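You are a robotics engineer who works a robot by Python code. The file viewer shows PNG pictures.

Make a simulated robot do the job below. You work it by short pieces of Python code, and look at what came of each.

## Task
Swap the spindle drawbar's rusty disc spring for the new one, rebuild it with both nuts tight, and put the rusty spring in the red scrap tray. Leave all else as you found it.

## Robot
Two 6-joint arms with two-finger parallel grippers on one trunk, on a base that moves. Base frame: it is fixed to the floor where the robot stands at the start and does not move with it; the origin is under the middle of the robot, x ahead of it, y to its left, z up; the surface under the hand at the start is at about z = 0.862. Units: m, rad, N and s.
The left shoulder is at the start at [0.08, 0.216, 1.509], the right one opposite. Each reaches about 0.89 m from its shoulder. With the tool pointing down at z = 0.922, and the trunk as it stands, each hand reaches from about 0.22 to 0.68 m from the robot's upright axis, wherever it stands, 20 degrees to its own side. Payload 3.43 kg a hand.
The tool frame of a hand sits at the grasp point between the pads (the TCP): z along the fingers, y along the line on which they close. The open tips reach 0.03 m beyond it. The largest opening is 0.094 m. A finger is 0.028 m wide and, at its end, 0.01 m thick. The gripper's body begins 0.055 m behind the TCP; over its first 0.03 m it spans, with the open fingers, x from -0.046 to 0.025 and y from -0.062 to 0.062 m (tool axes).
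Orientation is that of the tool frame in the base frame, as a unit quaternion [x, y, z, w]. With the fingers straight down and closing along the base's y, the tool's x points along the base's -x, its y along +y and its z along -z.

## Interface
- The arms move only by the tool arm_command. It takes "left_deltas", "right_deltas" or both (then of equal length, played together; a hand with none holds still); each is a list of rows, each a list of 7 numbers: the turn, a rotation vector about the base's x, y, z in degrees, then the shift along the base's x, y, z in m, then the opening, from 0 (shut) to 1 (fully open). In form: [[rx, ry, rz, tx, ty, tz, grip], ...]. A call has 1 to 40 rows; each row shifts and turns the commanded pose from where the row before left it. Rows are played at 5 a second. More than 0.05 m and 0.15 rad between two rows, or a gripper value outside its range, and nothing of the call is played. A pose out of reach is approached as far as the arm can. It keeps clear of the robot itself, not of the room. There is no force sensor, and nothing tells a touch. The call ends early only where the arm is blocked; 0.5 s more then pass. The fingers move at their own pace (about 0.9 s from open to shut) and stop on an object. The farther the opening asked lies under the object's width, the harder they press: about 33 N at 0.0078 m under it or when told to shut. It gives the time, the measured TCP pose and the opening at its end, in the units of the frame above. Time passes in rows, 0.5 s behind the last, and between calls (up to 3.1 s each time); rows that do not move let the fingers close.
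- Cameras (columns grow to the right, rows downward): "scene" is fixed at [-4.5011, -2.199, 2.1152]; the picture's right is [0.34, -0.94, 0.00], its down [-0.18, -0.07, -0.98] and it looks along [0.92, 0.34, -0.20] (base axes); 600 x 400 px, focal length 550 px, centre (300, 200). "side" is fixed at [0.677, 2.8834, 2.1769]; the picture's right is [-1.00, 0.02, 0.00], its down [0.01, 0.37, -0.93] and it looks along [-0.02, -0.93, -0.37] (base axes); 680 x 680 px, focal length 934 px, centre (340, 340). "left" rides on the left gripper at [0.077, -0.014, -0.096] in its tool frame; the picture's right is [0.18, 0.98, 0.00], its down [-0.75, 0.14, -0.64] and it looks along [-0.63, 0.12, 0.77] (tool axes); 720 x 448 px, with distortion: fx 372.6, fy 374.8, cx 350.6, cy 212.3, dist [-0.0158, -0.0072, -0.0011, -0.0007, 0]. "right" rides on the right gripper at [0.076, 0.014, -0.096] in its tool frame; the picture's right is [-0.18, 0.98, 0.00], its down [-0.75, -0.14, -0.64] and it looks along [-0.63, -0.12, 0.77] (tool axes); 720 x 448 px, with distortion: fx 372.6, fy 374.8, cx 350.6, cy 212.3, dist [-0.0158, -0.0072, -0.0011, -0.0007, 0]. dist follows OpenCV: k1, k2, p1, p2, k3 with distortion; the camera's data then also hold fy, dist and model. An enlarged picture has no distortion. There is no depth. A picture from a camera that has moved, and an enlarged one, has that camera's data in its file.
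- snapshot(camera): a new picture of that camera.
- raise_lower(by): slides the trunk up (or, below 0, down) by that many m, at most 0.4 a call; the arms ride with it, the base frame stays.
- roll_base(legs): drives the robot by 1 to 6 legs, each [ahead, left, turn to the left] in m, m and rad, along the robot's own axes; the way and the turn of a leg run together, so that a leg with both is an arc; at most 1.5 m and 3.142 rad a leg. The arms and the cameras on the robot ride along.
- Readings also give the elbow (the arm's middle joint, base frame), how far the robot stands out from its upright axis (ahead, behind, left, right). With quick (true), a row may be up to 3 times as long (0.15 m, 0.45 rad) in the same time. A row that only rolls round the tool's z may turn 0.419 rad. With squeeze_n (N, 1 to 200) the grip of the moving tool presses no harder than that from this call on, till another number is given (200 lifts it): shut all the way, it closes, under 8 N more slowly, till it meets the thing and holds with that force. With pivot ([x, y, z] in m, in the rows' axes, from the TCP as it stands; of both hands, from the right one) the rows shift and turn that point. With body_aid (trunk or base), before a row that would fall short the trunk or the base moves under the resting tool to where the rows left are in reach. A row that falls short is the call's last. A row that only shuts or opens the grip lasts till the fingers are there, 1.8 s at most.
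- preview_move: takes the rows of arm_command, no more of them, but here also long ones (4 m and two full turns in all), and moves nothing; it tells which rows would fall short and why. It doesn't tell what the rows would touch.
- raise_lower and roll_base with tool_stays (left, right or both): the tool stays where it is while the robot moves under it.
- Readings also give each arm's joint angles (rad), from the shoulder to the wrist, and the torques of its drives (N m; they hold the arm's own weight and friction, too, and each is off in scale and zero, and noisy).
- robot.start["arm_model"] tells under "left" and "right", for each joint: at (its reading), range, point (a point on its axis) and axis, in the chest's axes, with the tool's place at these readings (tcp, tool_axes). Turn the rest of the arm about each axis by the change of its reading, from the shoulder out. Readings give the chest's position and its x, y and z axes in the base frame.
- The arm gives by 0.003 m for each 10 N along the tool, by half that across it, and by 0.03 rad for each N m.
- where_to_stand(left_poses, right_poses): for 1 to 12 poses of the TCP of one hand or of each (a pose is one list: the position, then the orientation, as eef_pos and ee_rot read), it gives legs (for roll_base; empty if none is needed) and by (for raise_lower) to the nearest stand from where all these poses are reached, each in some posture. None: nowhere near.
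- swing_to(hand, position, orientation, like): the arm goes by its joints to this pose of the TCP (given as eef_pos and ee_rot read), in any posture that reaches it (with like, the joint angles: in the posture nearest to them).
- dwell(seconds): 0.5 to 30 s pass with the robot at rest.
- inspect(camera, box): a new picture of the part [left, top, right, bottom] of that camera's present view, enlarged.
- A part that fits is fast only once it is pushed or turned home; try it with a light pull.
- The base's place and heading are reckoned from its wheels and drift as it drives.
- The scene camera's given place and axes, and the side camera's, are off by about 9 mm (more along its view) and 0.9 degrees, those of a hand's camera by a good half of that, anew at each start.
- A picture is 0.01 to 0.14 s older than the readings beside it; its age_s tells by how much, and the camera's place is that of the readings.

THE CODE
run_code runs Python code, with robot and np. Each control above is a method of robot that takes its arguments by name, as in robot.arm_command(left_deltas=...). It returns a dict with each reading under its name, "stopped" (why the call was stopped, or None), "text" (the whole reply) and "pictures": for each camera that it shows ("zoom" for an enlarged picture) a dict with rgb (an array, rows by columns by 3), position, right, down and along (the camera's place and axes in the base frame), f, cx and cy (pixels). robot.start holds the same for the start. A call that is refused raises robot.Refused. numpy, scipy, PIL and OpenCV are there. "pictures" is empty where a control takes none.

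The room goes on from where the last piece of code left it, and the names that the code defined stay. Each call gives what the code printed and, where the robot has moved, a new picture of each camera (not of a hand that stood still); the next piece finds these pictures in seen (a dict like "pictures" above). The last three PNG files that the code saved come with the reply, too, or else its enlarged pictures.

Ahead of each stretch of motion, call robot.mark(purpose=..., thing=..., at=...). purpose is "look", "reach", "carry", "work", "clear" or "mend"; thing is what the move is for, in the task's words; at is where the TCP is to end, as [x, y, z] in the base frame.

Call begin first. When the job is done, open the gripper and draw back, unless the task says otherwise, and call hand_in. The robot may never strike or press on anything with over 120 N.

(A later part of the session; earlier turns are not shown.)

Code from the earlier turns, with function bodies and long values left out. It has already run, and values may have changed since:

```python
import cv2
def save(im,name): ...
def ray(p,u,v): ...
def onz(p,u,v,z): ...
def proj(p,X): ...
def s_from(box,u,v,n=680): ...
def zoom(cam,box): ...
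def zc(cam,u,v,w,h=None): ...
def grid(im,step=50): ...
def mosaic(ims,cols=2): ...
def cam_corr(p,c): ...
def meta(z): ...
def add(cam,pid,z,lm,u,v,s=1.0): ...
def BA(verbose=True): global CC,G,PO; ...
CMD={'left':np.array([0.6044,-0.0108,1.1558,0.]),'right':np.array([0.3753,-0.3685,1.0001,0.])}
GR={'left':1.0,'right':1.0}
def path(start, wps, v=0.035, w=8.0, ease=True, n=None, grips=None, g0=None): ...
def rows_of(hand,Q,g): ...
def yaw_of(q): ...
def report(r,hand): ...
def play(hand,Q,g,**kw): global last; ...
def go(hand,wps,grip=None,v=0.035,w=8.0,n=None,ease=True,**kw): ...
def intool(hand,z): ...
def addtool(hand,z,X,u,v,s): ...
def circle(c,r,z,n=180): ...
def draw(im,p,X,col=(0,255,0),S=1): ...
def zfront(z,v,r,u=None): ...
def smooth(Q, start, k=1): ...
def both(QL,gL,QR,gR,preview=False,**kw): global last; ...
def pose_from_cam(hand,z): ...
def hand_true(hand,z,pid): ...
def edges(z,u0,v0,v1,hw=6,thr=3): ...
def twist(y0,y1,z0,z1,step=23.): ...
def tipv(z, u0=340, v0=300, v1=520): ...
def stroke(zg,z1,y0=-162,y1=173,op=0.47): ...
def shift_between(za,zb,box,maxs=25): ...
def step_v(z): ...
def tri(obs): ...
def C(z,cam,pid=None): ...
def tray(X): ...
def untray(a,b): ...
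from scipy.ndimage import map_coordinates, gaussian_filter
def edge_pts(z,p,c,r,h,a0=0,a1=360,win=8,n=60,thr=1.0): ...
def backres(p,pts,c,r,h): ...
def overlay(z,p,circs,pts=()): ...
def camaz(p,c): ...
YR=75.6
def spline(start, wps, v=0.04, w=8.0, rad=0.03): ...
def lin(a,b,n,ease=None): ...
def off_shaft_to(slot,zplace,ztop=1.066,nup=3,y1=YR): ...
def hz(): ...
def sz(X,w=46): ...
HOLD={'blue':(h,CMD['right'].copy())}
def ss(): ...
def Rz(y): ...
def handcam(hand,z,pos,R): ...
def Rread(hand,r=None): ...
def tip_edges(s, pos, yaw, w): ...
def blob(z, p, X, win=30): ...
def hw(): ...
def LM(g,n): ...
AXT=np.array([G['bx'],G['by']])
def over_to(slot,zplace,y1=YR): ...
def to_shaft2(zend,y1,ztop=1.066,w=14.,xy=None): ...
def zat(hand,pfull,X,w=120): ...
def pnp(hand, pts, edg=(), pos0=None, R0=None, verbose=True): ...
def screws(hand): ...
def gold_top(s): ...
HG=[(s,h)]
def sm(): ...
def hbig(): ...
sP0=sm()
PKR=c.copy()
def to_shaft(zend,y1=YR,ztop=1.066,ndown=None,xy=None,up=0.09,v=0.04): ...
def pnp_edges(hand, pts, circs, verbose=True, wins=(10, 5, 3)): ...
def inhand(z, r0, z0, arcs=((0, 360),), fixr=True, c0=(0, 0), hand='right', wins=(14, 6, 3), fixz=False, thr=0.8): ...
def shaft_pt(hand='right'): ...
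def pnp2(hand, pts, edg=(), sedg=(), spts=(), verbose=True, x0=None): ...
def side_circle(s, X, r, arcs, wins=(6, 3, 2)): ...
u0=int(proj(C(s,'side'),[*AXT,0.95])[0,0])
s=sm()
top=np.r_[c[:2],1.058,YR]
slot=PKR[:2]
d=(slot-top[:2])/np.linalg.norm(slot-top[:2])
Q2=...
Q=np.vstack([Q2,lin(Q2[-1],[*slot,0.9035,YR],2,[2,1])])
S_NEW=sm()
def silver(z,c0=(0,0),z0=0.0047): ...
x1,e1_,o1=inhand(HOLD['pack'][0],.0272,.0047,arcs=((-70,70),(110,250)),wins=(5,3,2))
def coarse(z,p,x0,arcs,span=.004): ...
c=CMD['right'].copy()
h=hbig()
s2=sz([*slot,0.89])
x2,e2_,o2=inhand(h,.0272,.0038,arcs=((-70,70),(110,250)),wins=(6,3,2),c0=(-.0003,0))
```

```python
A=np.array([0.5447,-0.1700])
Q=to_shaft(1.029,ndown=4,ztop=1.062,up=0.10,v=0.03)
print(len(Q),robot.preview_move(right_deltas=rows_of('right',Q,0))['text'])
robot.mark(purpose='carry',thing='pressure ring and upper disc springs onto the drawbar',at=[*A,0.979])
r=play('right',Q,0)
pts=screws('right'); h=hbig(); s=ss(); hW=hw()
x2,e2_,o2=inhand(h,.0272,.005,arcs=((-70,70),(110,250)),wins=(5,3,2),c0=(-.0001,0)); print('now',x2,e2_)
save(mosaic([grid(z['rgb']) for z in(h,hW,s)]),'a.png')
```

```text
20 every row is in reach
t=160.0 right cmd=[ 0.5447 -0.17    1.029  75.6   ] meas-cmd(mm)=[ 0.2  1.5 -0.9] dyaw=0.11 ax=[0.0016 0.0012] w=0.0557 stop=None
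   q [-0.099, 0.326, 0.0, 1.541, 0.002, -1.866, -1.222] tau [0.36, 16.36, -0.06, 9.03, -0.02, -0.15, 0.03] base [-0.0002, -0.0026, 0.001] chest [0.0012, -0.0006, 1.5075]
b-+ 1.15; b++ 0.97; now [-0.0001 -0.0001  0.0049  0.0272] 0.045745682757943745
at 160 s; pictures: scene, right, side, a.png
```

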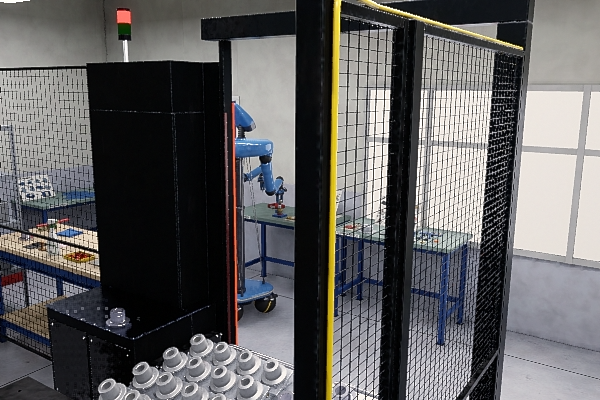

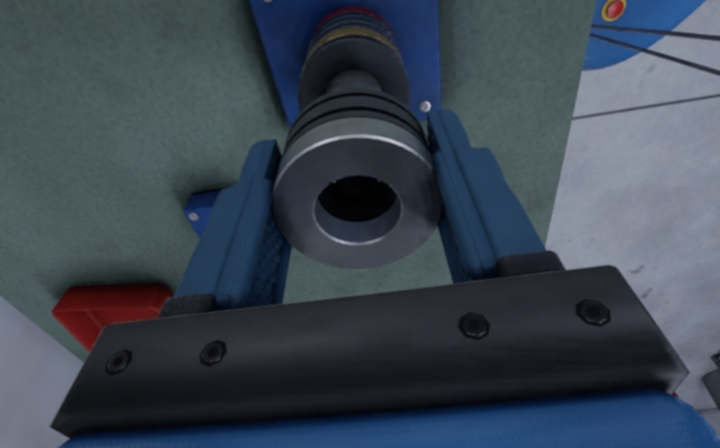

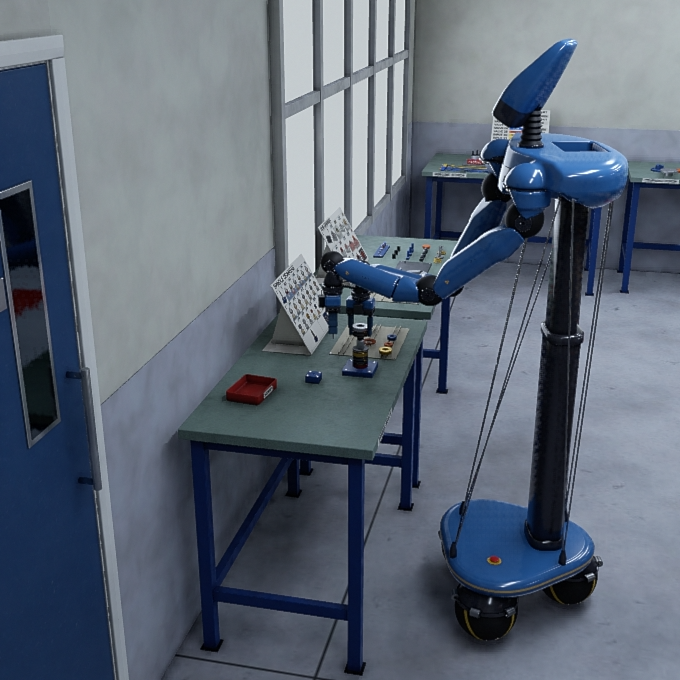

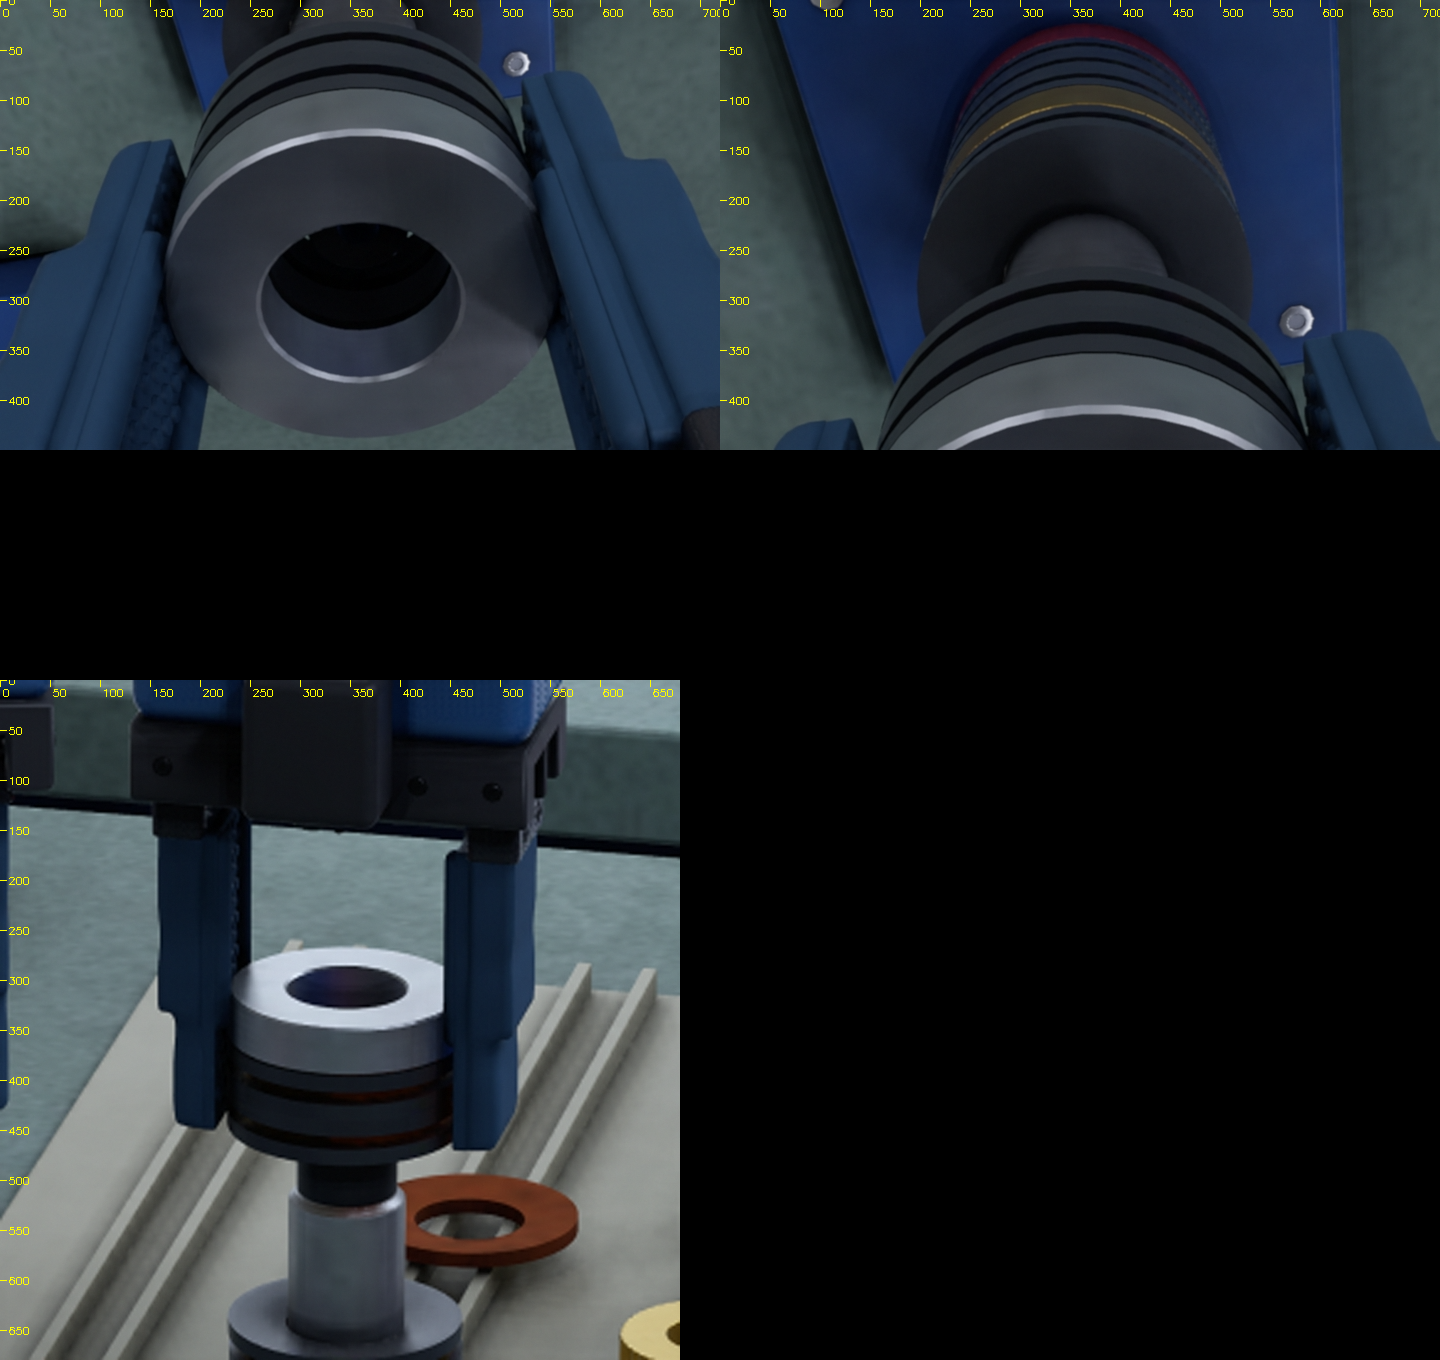

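```python
Xh=np.array([-.0001,-.0001,.0049])
X0=np.array([0.5438,-0.171,1.033]); 
uv,o=side_circle(s,X0,.0147,((0,360),),wins=(5,3,2)); print(uv)
pts_=[p for p in pts if p[1][0]<0.55]
P,Rr=pnp2('right',pts_,spts=[(s,Xh,*uv,.7)])
for win in(5,3):
    p=handcam('right',hW,P,Rr); az=camaz(p,AXT); E=[]
    for rr,hh,a0,a1 in[(.028,.9494,55,100),(.028,.9494,-100,-55),(.028,.8930,-45,45),(.028,.9265,-45,45)]:
        e=edge_pts(hW,p,AXT,rr,hh,az+a0,az+a1,win=win,n=25,thr=.8)
        if len(e)>5: E.append((hW,AXT,rr,hh,e)); print(hh,len(e),np.median(backres(p,e,AXT,rr,hh)).round(5))
    P,Rr=pnp2('right',pts_,edg=E[:2],spts=[(s,Xh,*uv,.7)])
for zz in(.0049,-.029): print('part off axis',((P+Rr@np.r_[Xh[:2],zz])[:2]-AXT)*1e3)
save(mosaic([o,overlay(hW,handcam('right',hW,P,Rr),[(AXT,.028,.9494),(AXT,.028,.893)],[e[4] for e in E])]),'a.png')
```

```text
[346.551  307.3198]
pose [ 0.5442 -0.1695  1.0289] off axis mm [0.53 1.68] true-cmd [-0.51  0.53 -0.11] sd [0.15 0.34 0.2 ] tilt [0.0021 0.0012] cost 0.17
0.9494 24 -0.0
0.9494 24 -0.00041
0.893 21 -0.00043
0.9265 19 0.00047
pose [ 0.544  -0.1694  1.0292] off axis mm [0.36 1.73] true-cmd [-0.68  0.58  0.23] sd [0.11 0.18 0.16] tilt [ 0.0015 -0.0003] cost 21.91
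0.9494 23 -0.00013
0.9494 23 -0.00019
0.893 22 -0.00024
0.9265 12 -0.0002
pose [ 0.544  -0.1697  1.0292] off axis mm [0.31 1.46] true-cmd [-0.73  0.31  0.17] sd [0.11 0.18 0.16] tilt [0.0013 0.0007] cost 16.63
part off axis [0.3771 1.3359]
part off axis [0.4208 1.3612]
at 160 s; pictures: a.png
```

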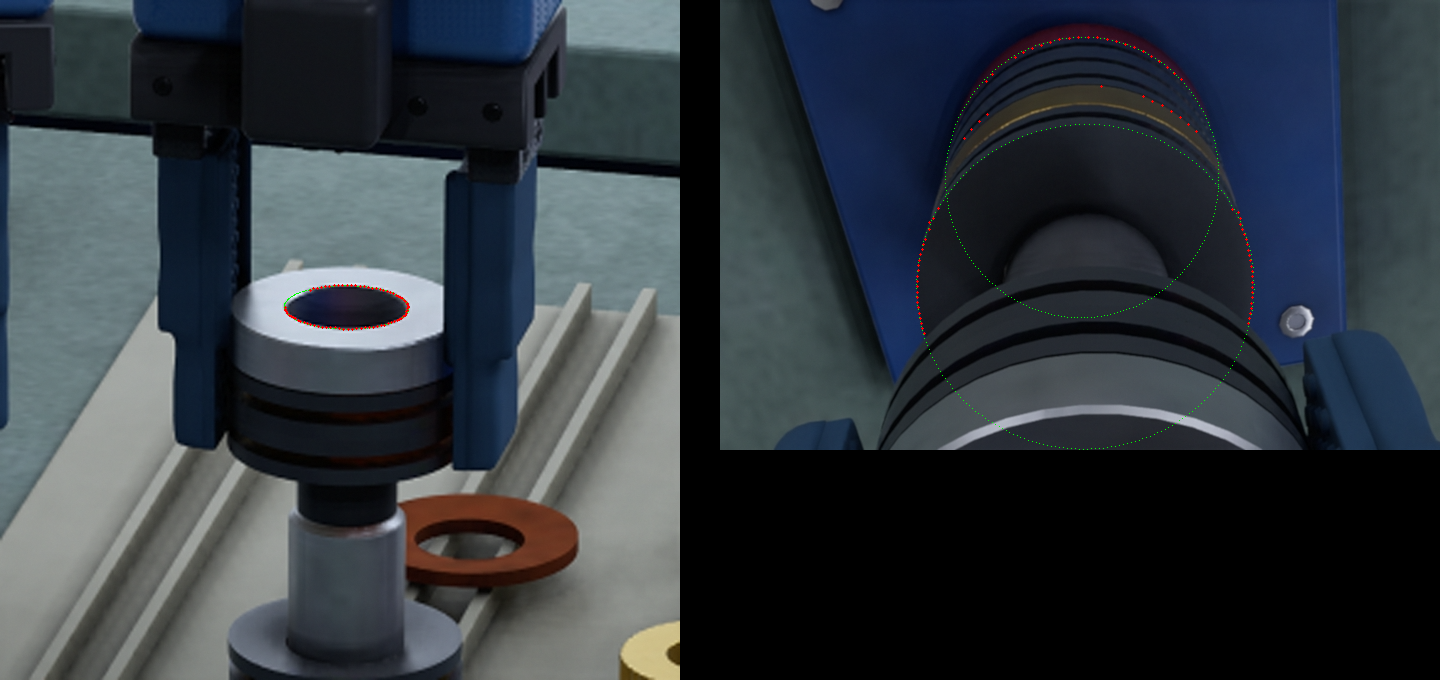

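```python
c=CMD['right'].copy(); c[:2]+=[-0.0003,-0.0013]
c1=c.copy(); c1[2]=1.026
c2=c.copy(); c2[2]=1.004
r=play('right',np.vstack([c1,lin(c1,c2,4,[1.5,1.2,1,1])]),0)
s1=ss(); h1=hbig(); d=shift_between(s,s1,(140,130,230,200),maxs=120); print('sank',d)
x2,e2_,o2=inhand(h1,.0272,.005,arcs=((-70,70),(110,250)),wins=(5,3,2),c0=(-.0001,0)); print('in hand',x2,e2_)
if d[0]<-23 and e2_<0.12 and abs(x2[2]-.0049)<.001:
    c3=c.copy(); c3[2]=0.9900
    r=play('right',lin(c2,c3,3),0)
s=sm(); h=hbig()
save(mosaic([grid(z['rgb']) for z in(h1,h,s1,s)]),'a.png')
```

```text
t=161.3 right cmd=[ 0.5444 -0.1713  1.004  75.6   ] meas-cmd(mm)=[0.4 0.7 0.2] dyaw=0.11 ax=[0.0004 0.0028] w=0.0557 stop=None
   q [-0.094, 0.316, 0.0, 1.478, 0.003, -1.794, -1.227] tau [1.36, 15.72, 0.09, 9.19, -0.3, 0.13, -0.08] base [-0.0002, -0.0026, 0.001] chest [0.0008, -0.0005, 1.5075]
sank (np.float64(-23.71912159842952), np.float32(0.9521162))
in hand [-0.0001 -0.0001  0.0048  0.0272] 0.038604059650731645
t=162.3 right cmd=[ 0.5444 -0.1713  0.99   75.6   ] meas-cmd(mm)=[0.6 0.9 1.2] dyaw=0.11 ax=[0.0016 0.0012] w=0.0557 stop=None
   q [-0.096, 0.314, 0.0, 1.438, 0.002, -1.752, -1.225] tau [0.84, 16.02, -0.02, 9.1, -0.22, 0.4, -0.03] base [-0.0002, -0.0026, 0.001] chest [0.0007, -0.0004, 1.5075]
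at 162 s; pictures: scene, right, side, a.png
```

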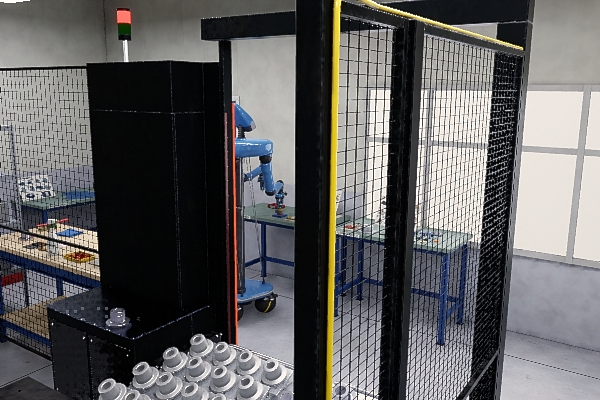

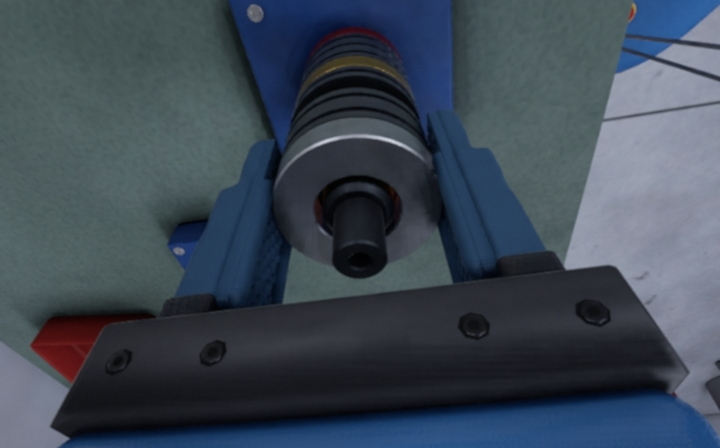

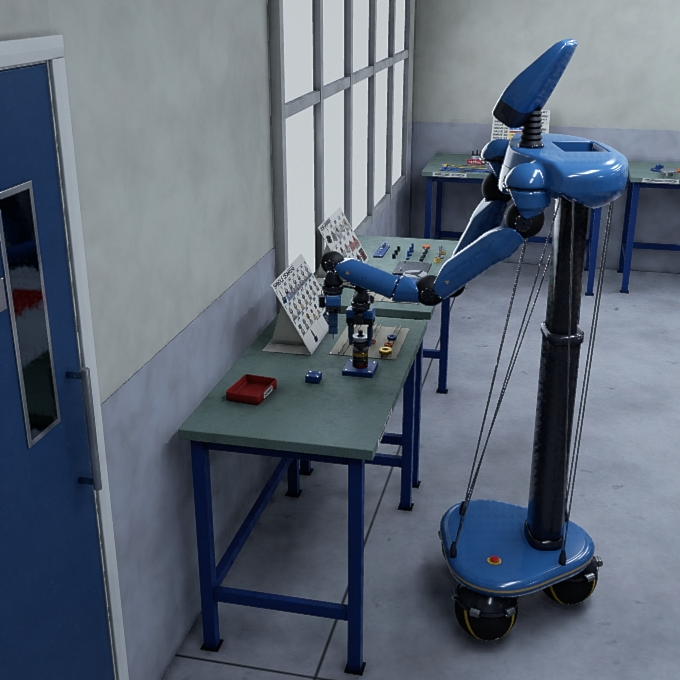

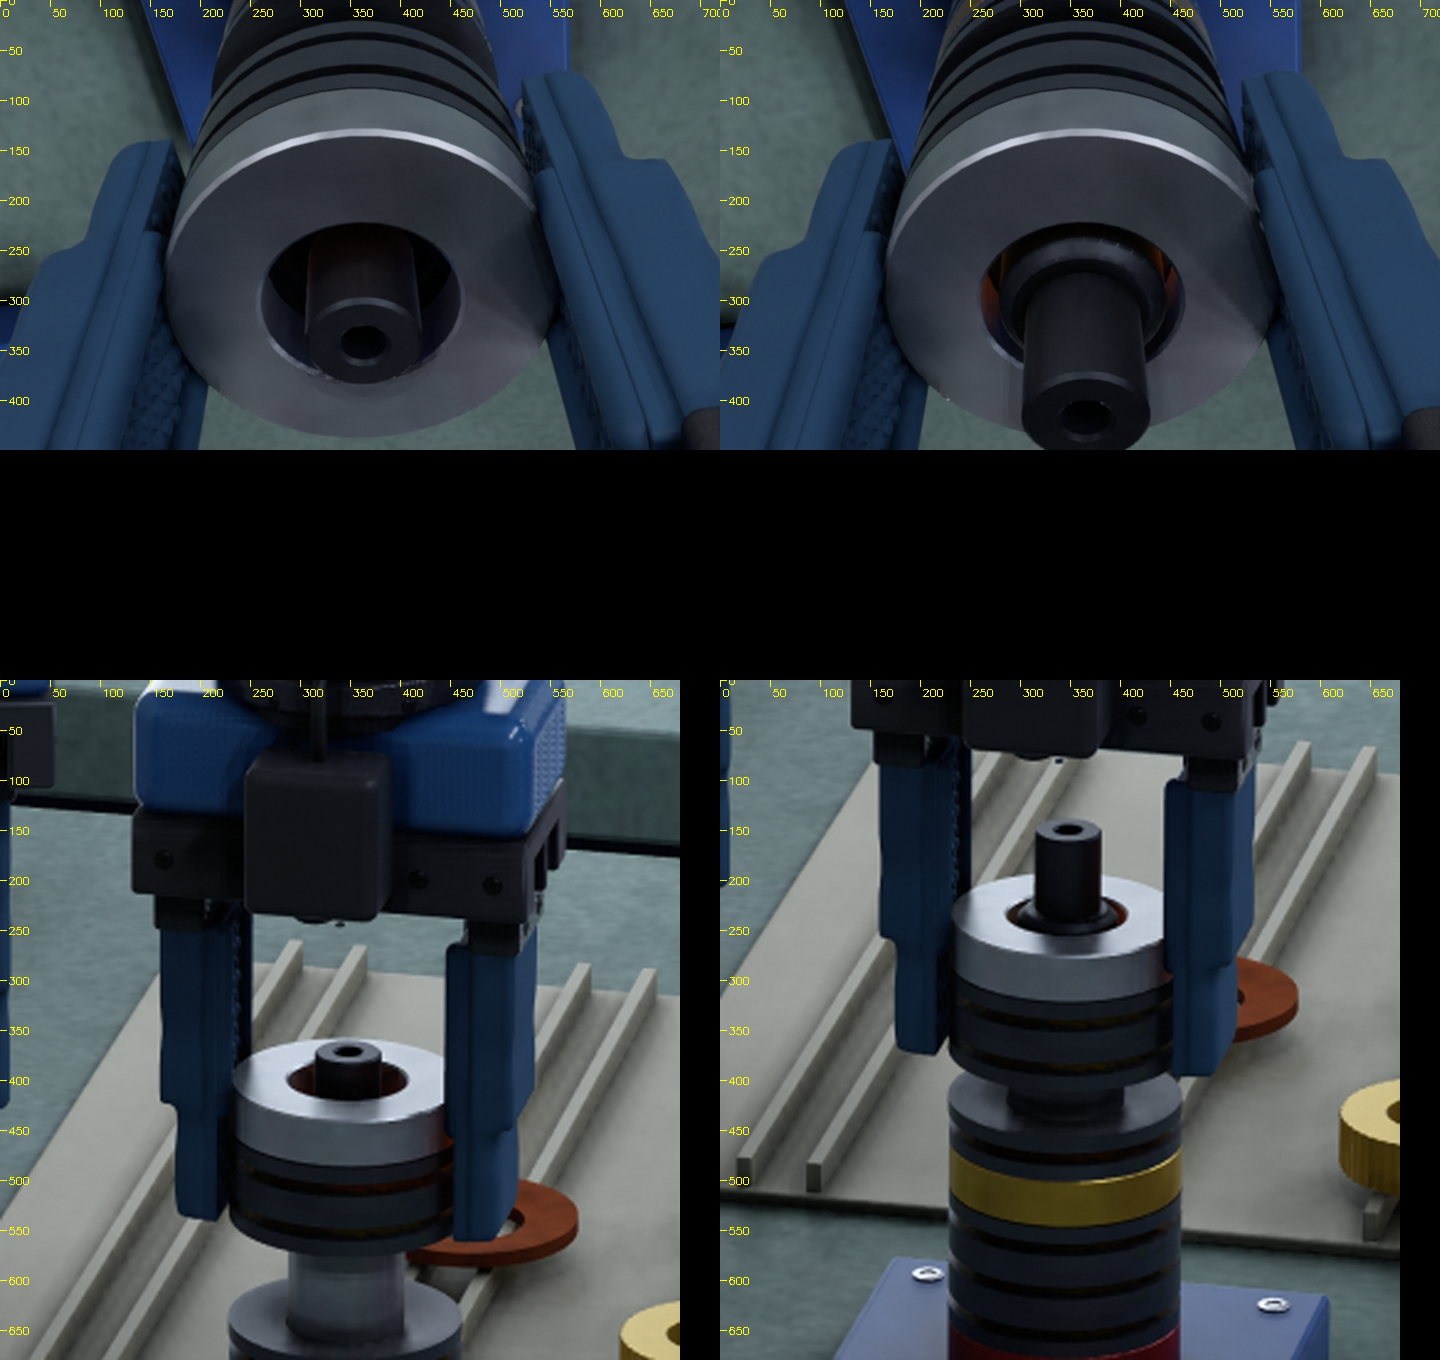

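```python
c=CMD['right'].copy(); c3=c.copy(); c3[2]=0.9778
r=play('right',lin(c,c3,3,[1.3,1,.5]),0)
sa=sm(); print('ring vs first seat',shift_between(sP0,sa,(250,250,440,360)))
r=play('right',[c3],0.71)
s=sm(); h=hbig(); print('after release',shift_between(sP0,s,(250,250,440,360)))
print([(v,round(float(zfront(s,v+.5,.028)),4)) for v,_ in edges(s,u0,300,560,thr=2.5)])
save(mosaic([grid(z['rgb']) for z in(sa,s,h)]),'a.png')
```

```text
t=163.0 right cmd=[ 0.5444 -0.1713  0.9778 75.6   ] meas-cmd(mm)=[-0.4  0.7  2.5] dyaw=0.02 ax=[-0.004   0.0019] w=0.0557 stop=None
   q [-0.094, 0.314, 0.0, 1.401, 0.003, -1.717, -1.227] tau [1.5, 17.56, -0.05, 9.0, -0.52, 1.22, -0.07] base [-0.0002, -0.0026, 0.001] chest [-0.0011, 0.0009, 1.5078]
ring vs first seat (np.float64(0.2515908803467696), np.float32(0.99696565))
t=164.2 right cmd=[ 0.5444 -0.1713  0.9778 75.6   ] meas-cmd(mm)=[2.1 1.  0.7] dyaw=0.02 ax=[-0.0012  0.0016] w=0.0666 stop=None
   q [-0.096, 0.316, 0.0, 1.395, 0.002, -1.71, -1.225] tau [0.71, 13.47, 0.02, 7.79, -0.05, -0.08, -0.03] base [0.0, -0.0026, 0.001] chest [0.0016, 0.0011, 1.5077]
after release (np.float64(0.052817393930590886), np.float32(0.99521464))
[(302.4, 0.9889), (307.8, 0.9876), (321.7, 0.984), (325.2, 0.9832), (363.4, 0.9735), (367.1, 0.9725), (372.1, 0.9713), (386.1, 0.9677), (391.1, 0.9664), (398.4, 0.9646), (429.6, 0.9566), (435.8, 0.955), (442.5, 0.9533), (472.8, 0.9456), (485.3, 0.9424), (501.9, 0.9382), (546.3, 0.9268), (549.0, 0.9261)]
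at 164 s; pictures: scene, right, side, a.png
```

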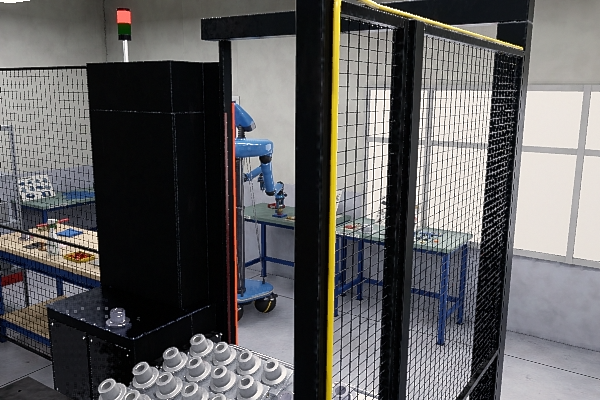

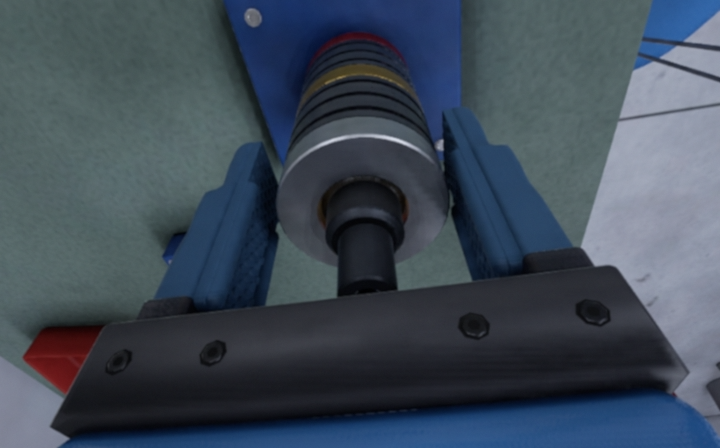

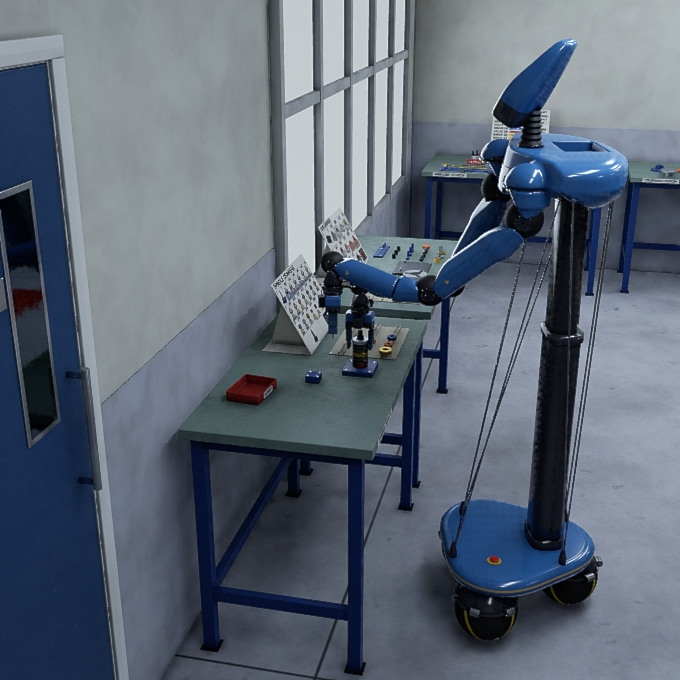

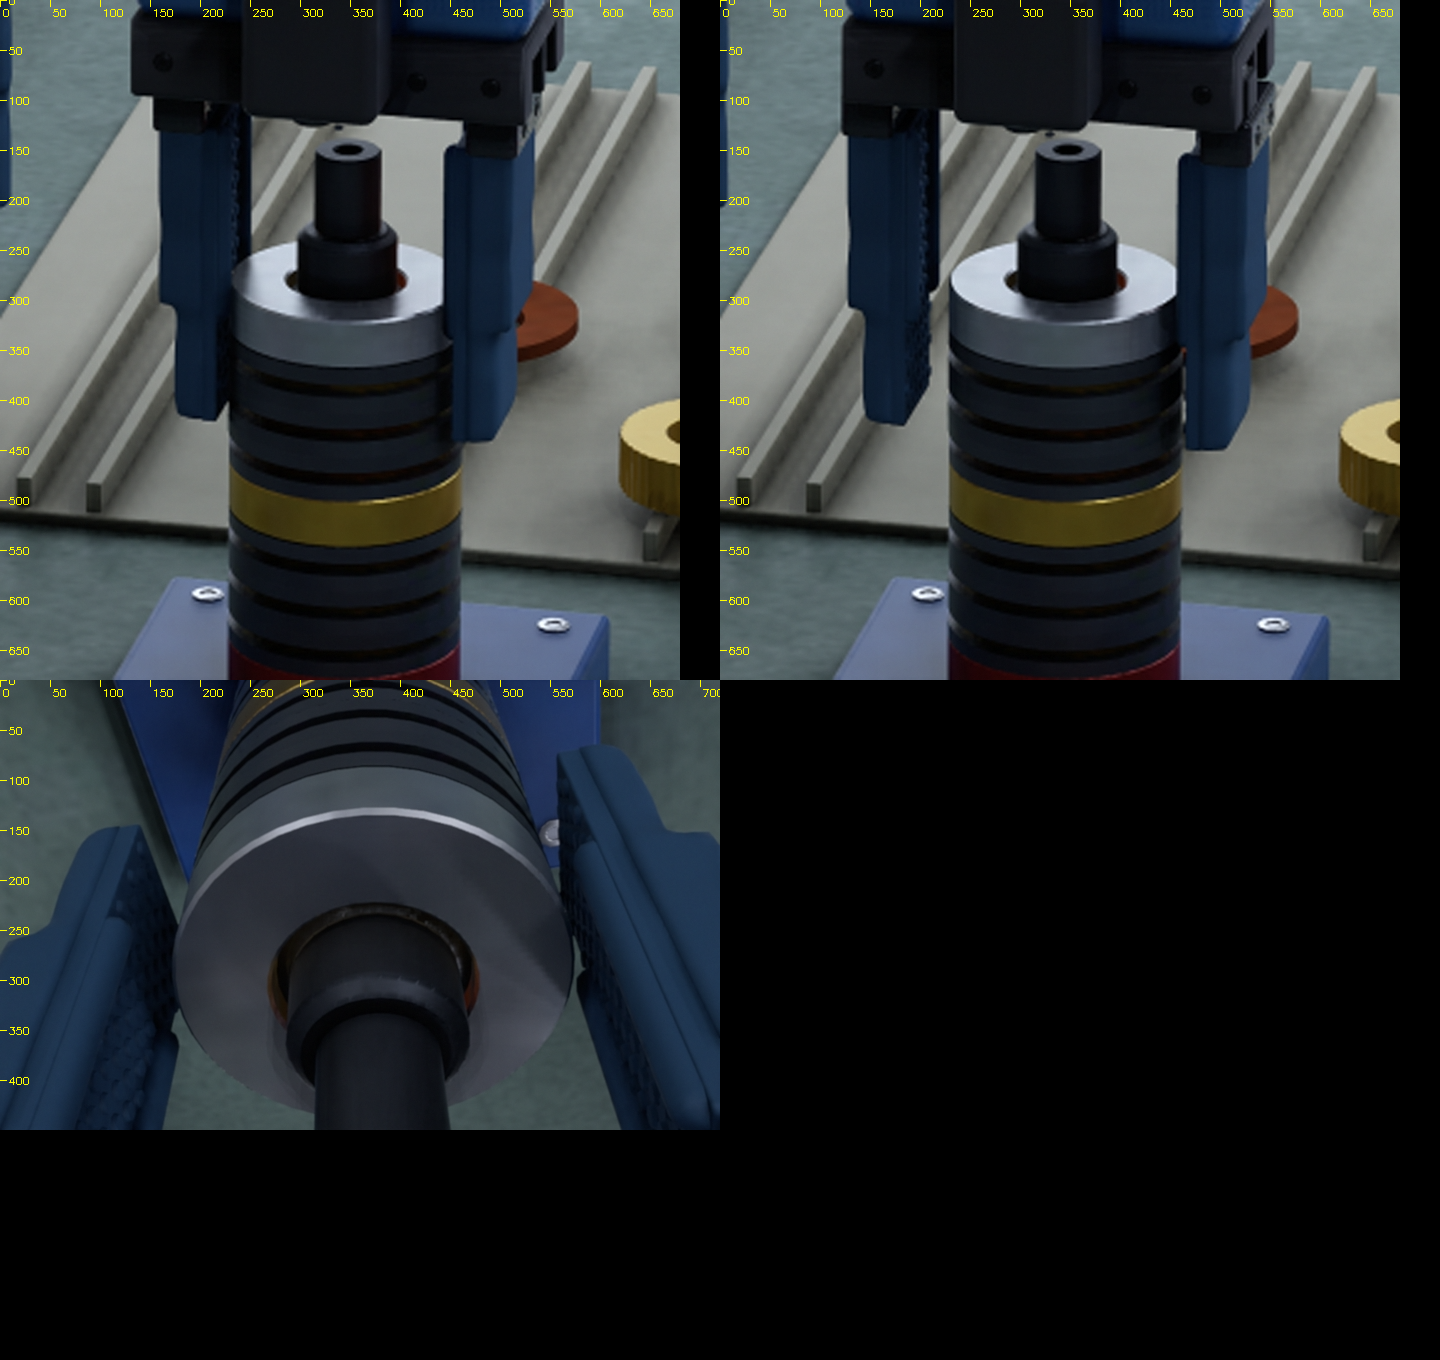

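```python
def fetch(slot,zend,op,y1=YR,ztop=1.062,rise_op=None):
    c=CMD['right'].copy(); d=(slot-c[:2])/np.linalg.norm(slot-c[:2]); dy=y1-c[3]
    Q2=spline(c,[np.r_[c[:2],ztop+.002,c[3]+dy*.12],[*(c[:2]+0.09*d),ztop-.006,c[3]+dy*.45],[*slot,zend+0.075,c[3]+dy*.95],[*slot,zend+0.012,y1]],rad=[.012,.035,.035],v=0.037,w=8.3)
    Q=np.vstack([Q2,lin(Q2[-1],[*slot,zend,y1],2,[2,1])])
    g0=GR['right'] if rise_op is None else rise_op; n=len(Q)
    g=np.interp(np.arange(n),[0,n*.35,n*.6,n],[g0,g0,op,op])
    return Q,g
slot=HOLD['gold'][1][:2]
Q,g=fetch(slot,0.9052,0.62)
print(len(Q),robot.preview_move(right_deltas=rows_of('right',Q,g))['text'])
robot.mark(purpose='reach',thing='gold nut',at=[*slot,0.9052])
r=play('right',Q,g)
h=hz()
def fitpart(z,r0,z0,arcs=((0,360),),span=.003):
    p=handcam('right',z,[0,0,0],np.eye(3)); x=coarse(z,p,np.array([0,0,z0,r0]),arcs,span)
    return inhand(z,r0,x[2],arcs=arcs,wins=(4,3,2),c0=x[:2])
x1,e1_,o1=fitpart(HOLD['gold'][0],.0124,-.0182); print('ref',x1,e1_)
x2,e2_,o2=fitpart(h,.0124,-.0182); print('now',x2,e2_)
save(mosaic([o1,o2]),'a.png')
```

```text
13 every row is in reach
t=167.5 right cmd=[ 0.4457 -0.3126  0.9052 75.6   ] meas-cmd(mm)=[ 0.6 -1.6  0.9] dyaw=0.18 ax=[-0.0037  0.0047] w=0.0578 stop=None
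   q [0.265, 0.07, 0.0, 1.496, 0.005, -1.569, -1.588] tau [0.5, 9.28, -0.07, 7.37, -0.1, -0.09, -0.02] base [-0.0002, -0.0026, 0.001] chest [0.0014, 0.0011, 1.5077]
ref [ 0.0004 -0.0001 -0.0191  0.0124] 0.025242374878088614
now [ 0.0016  0.0013 -0.0198  0.0124] 0.029898955147824105
at 168 s; pictures: scene, right, side, a.png
```

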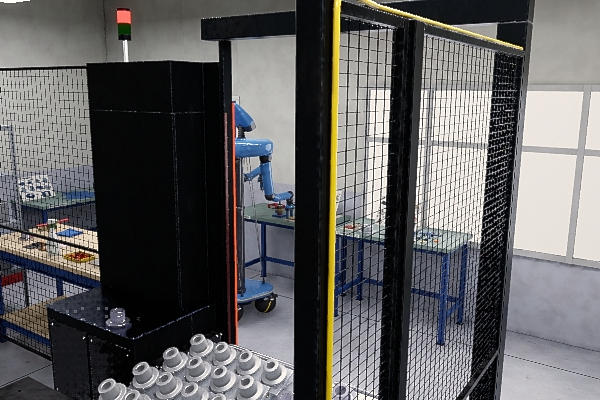

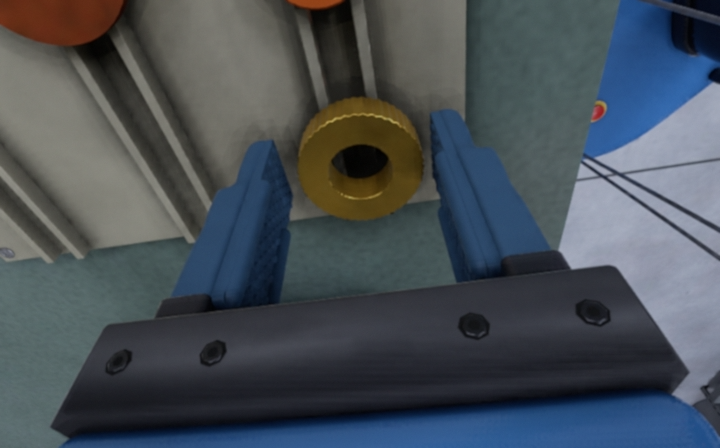

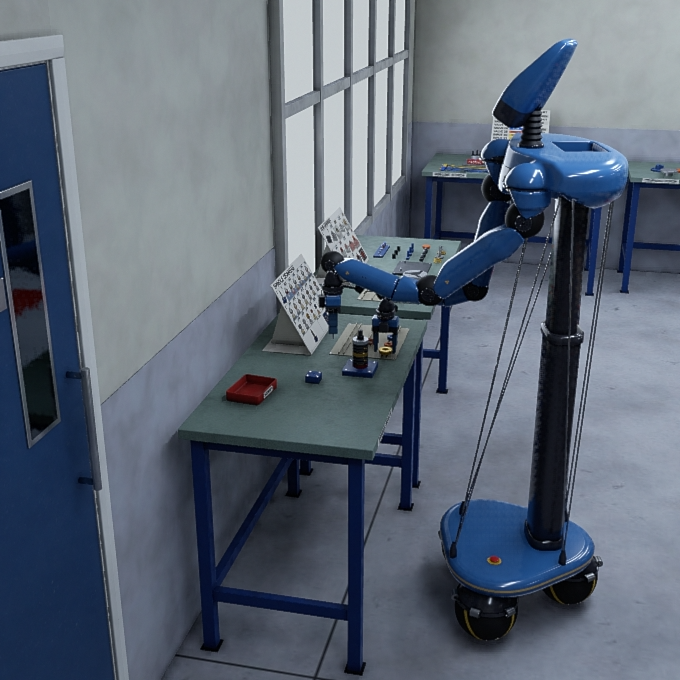

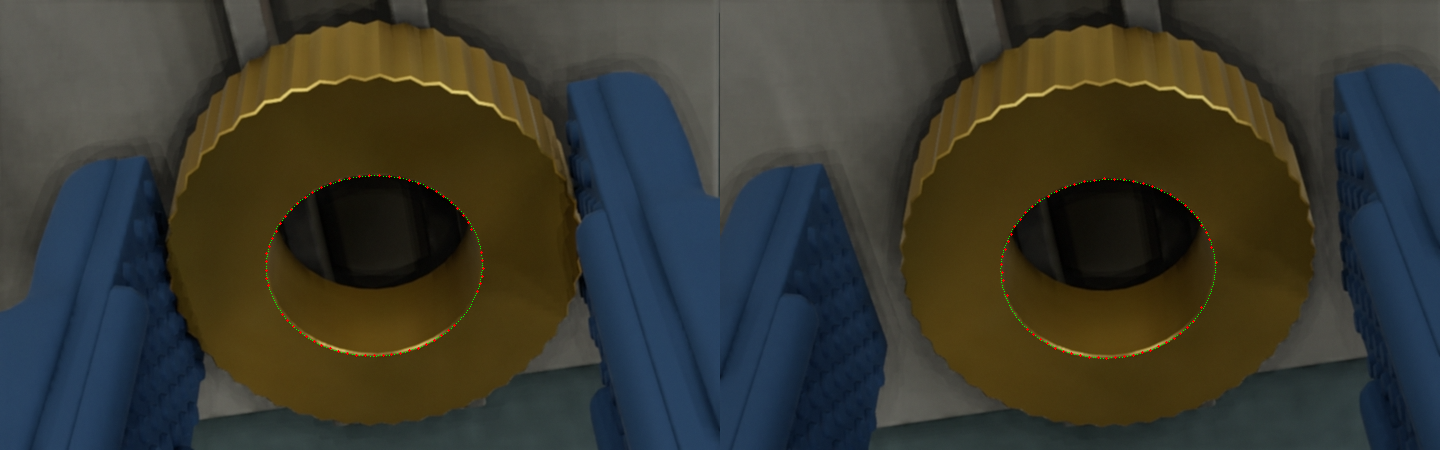

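```python
GREF=x1.copy()
c=CMD['right'].copy(); c[:3]+=Rz(YR)@(x2[:3]-x1[:3]+[.0002,0,0])
r=play('right',[c,c],[0.62,0])
h=hz(); x2,e2_,o2=fitpart(h,.0124,-.0191,span=.002); print('held',x2,e2_)
A=np.array([0.5440,-0.1710])
Q=to_shaft2(1.0325,173,ztop=1.063,w=8.3)
print(len(Q),robot.preview_move(right_deltas=rows_of('right',Q,0))['text'])
robot.mark(purpose='carry',thing='gold nut onto the drawbar',at=[*A,1.022])
r=play('right',Q,0)
h=hz(); s=ss(); hW=hw(); hb=shaft_pt()
x2,e2_,o2=fitpart(h,.0124,-.0191,span=.002); print('held',x2,e2_)
save(mosaic([grid(z) for z in(o2,hW['rgb'],hb['rgb'],s['rgb'])]),'a.png')
```

```text
t=169.5 right cmd=[ 0.4446 -0.3109  0.9045 75.6   ] meas-cmd(mm)=[ 0.2 -0.2 -0. ] dyaw=0.18 ax=[-0.0053  0.0035] w=0.0472 stop=None
   q [0.257, 0.066, 0.0, 1.496, 0.003, -1.566, -1.581] tau [0.46, 9.02, 0.01, 6.1, 0.0, 0.28, -0.03] base [-0.0002, -0.0026, 0.001] chest [0.0006, -0.0004, 1.5092]
held [-0.0017 -0.0001 -0.0184  0.0124] 0.029911901587752893
17 every row is in reach
t=173.5 right cmd=[  0.544   -0.171    1.0325 173.    ] meas-cmd(mm)=[ 1.3  1.4 -1.4] dyaw=0.00 ax=[-0.0022 -0.0039] w=0.0472 stop=None
   q [-0.098, 0.333, 0.0, 1.539, -0.002, -1.873, -2.922] tau [0.49, 14.71, 0.02, 8.27, -0.06, -0.08, 0.0] base [-0.0002, -0.0026, 0.001] chest [0.0012, -0.0001, 1.5087]
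held [-0.0016 -0.0001 -0.0187  0.0124] 0.02710683390733798
at 173 s; pictures: scene, right, side, a.png
```

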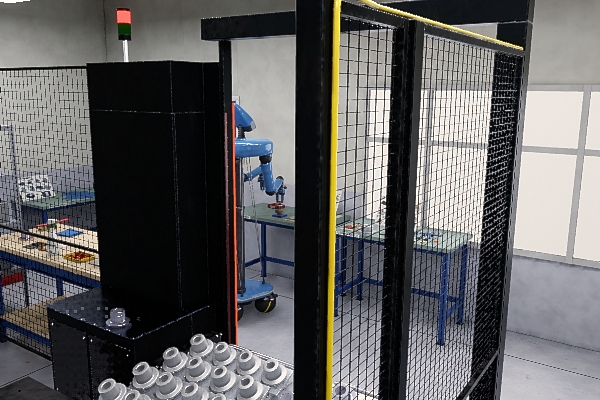

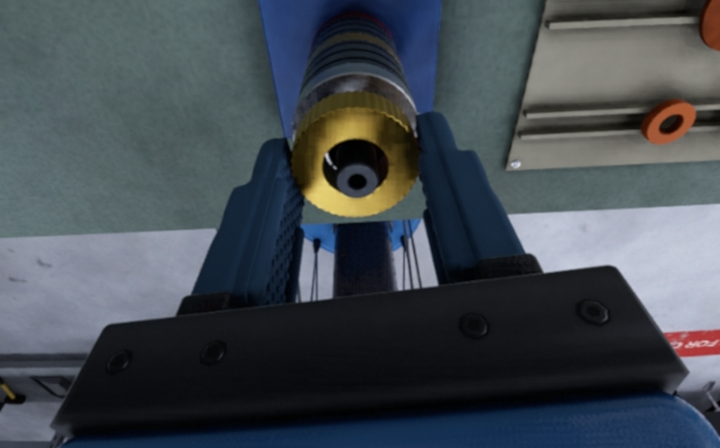

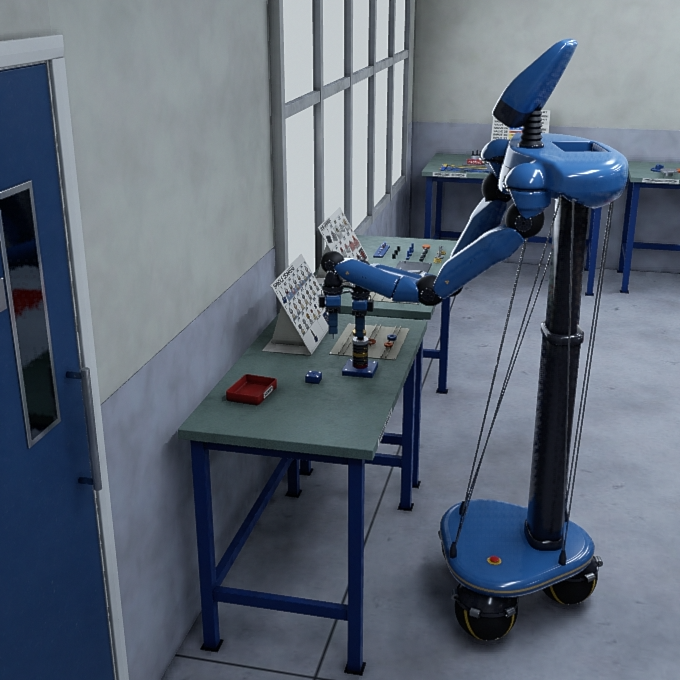

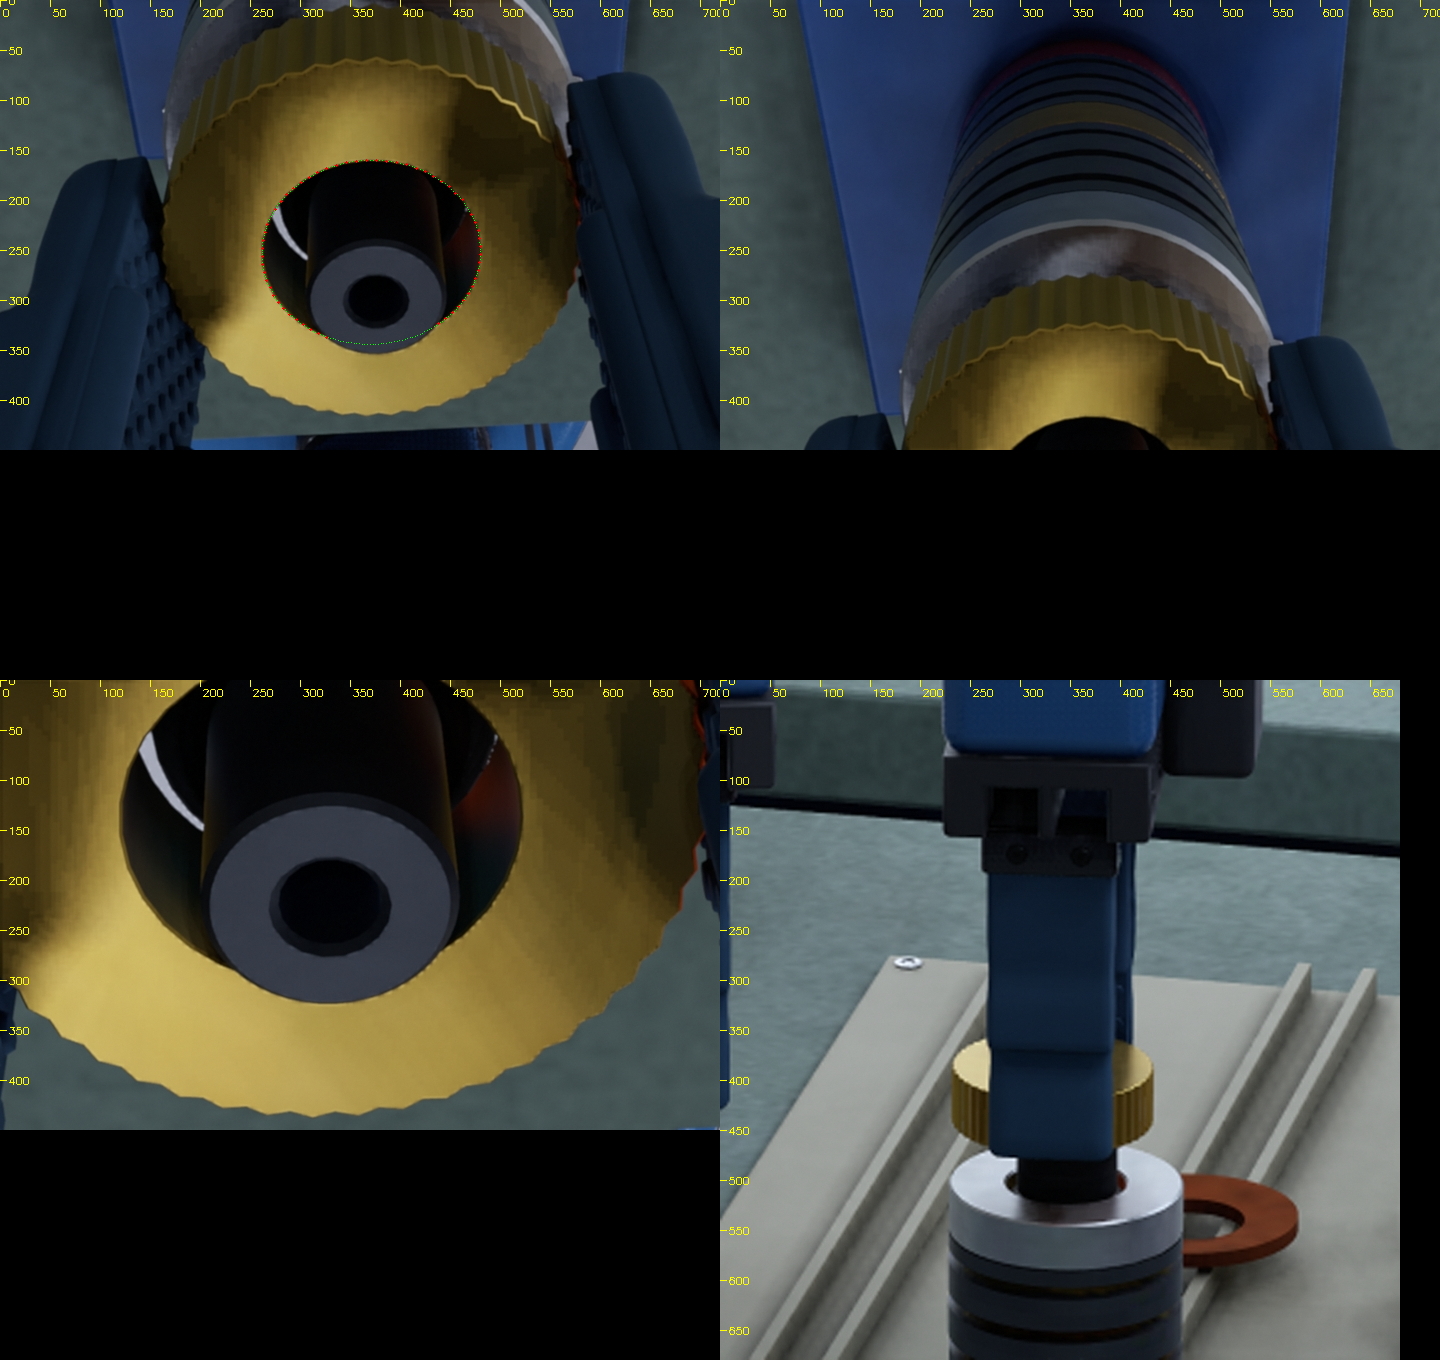

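```python
# refine the bore radius from the grip in which the nut was still on its thread
xa,ea,oa=fitpart(HG[0][1],.0124,-.0185,arcs=((110,250),(-100,-55),(55,100))); print('on thread',xa,ea)
Xh=np.array([x2[0]-.0003,x2[1],x2[2]+.0005])
X0=np.array([0.5473,-0.171,1.0125])
uv,o=side_circle(s,X0,.0237,((-50,40),(130,225)),wins=(5,3,2)); print(uv)
P,Rr=pnp2('right',[(hb,LM(G,'shaft'),330,226.5,1.5)],spts=[(s,Xh,*uv,.7)])
print('part off axis',((P+Rr@Xh)[:2]-AXT)*1e3,(P+Rr@Xh)[2])
save(cv2.resize(o[320:520,200:500],None,fx=3,fy=3,interpolation=cv2.INTER_CUBIC),'a.png')
```

```text
on thread [ 0.0006 -0.0002 -0.0187  0.0124] 0.026954216326253826
[333.2244 385.7441]
pose [ 0.5452 -0.1714  1.0315] off axis mm [ 1.51 -0.29] true-cmd [ 1.16 -0.44 -0.98] sd [0.12 0.1  0.15] tilt [-0.0022 -0.0039] cost 0.42
part off axis [ 3.4056 -0.4876] 1.0132911015382442
at 173 s; pictures: a.png
```

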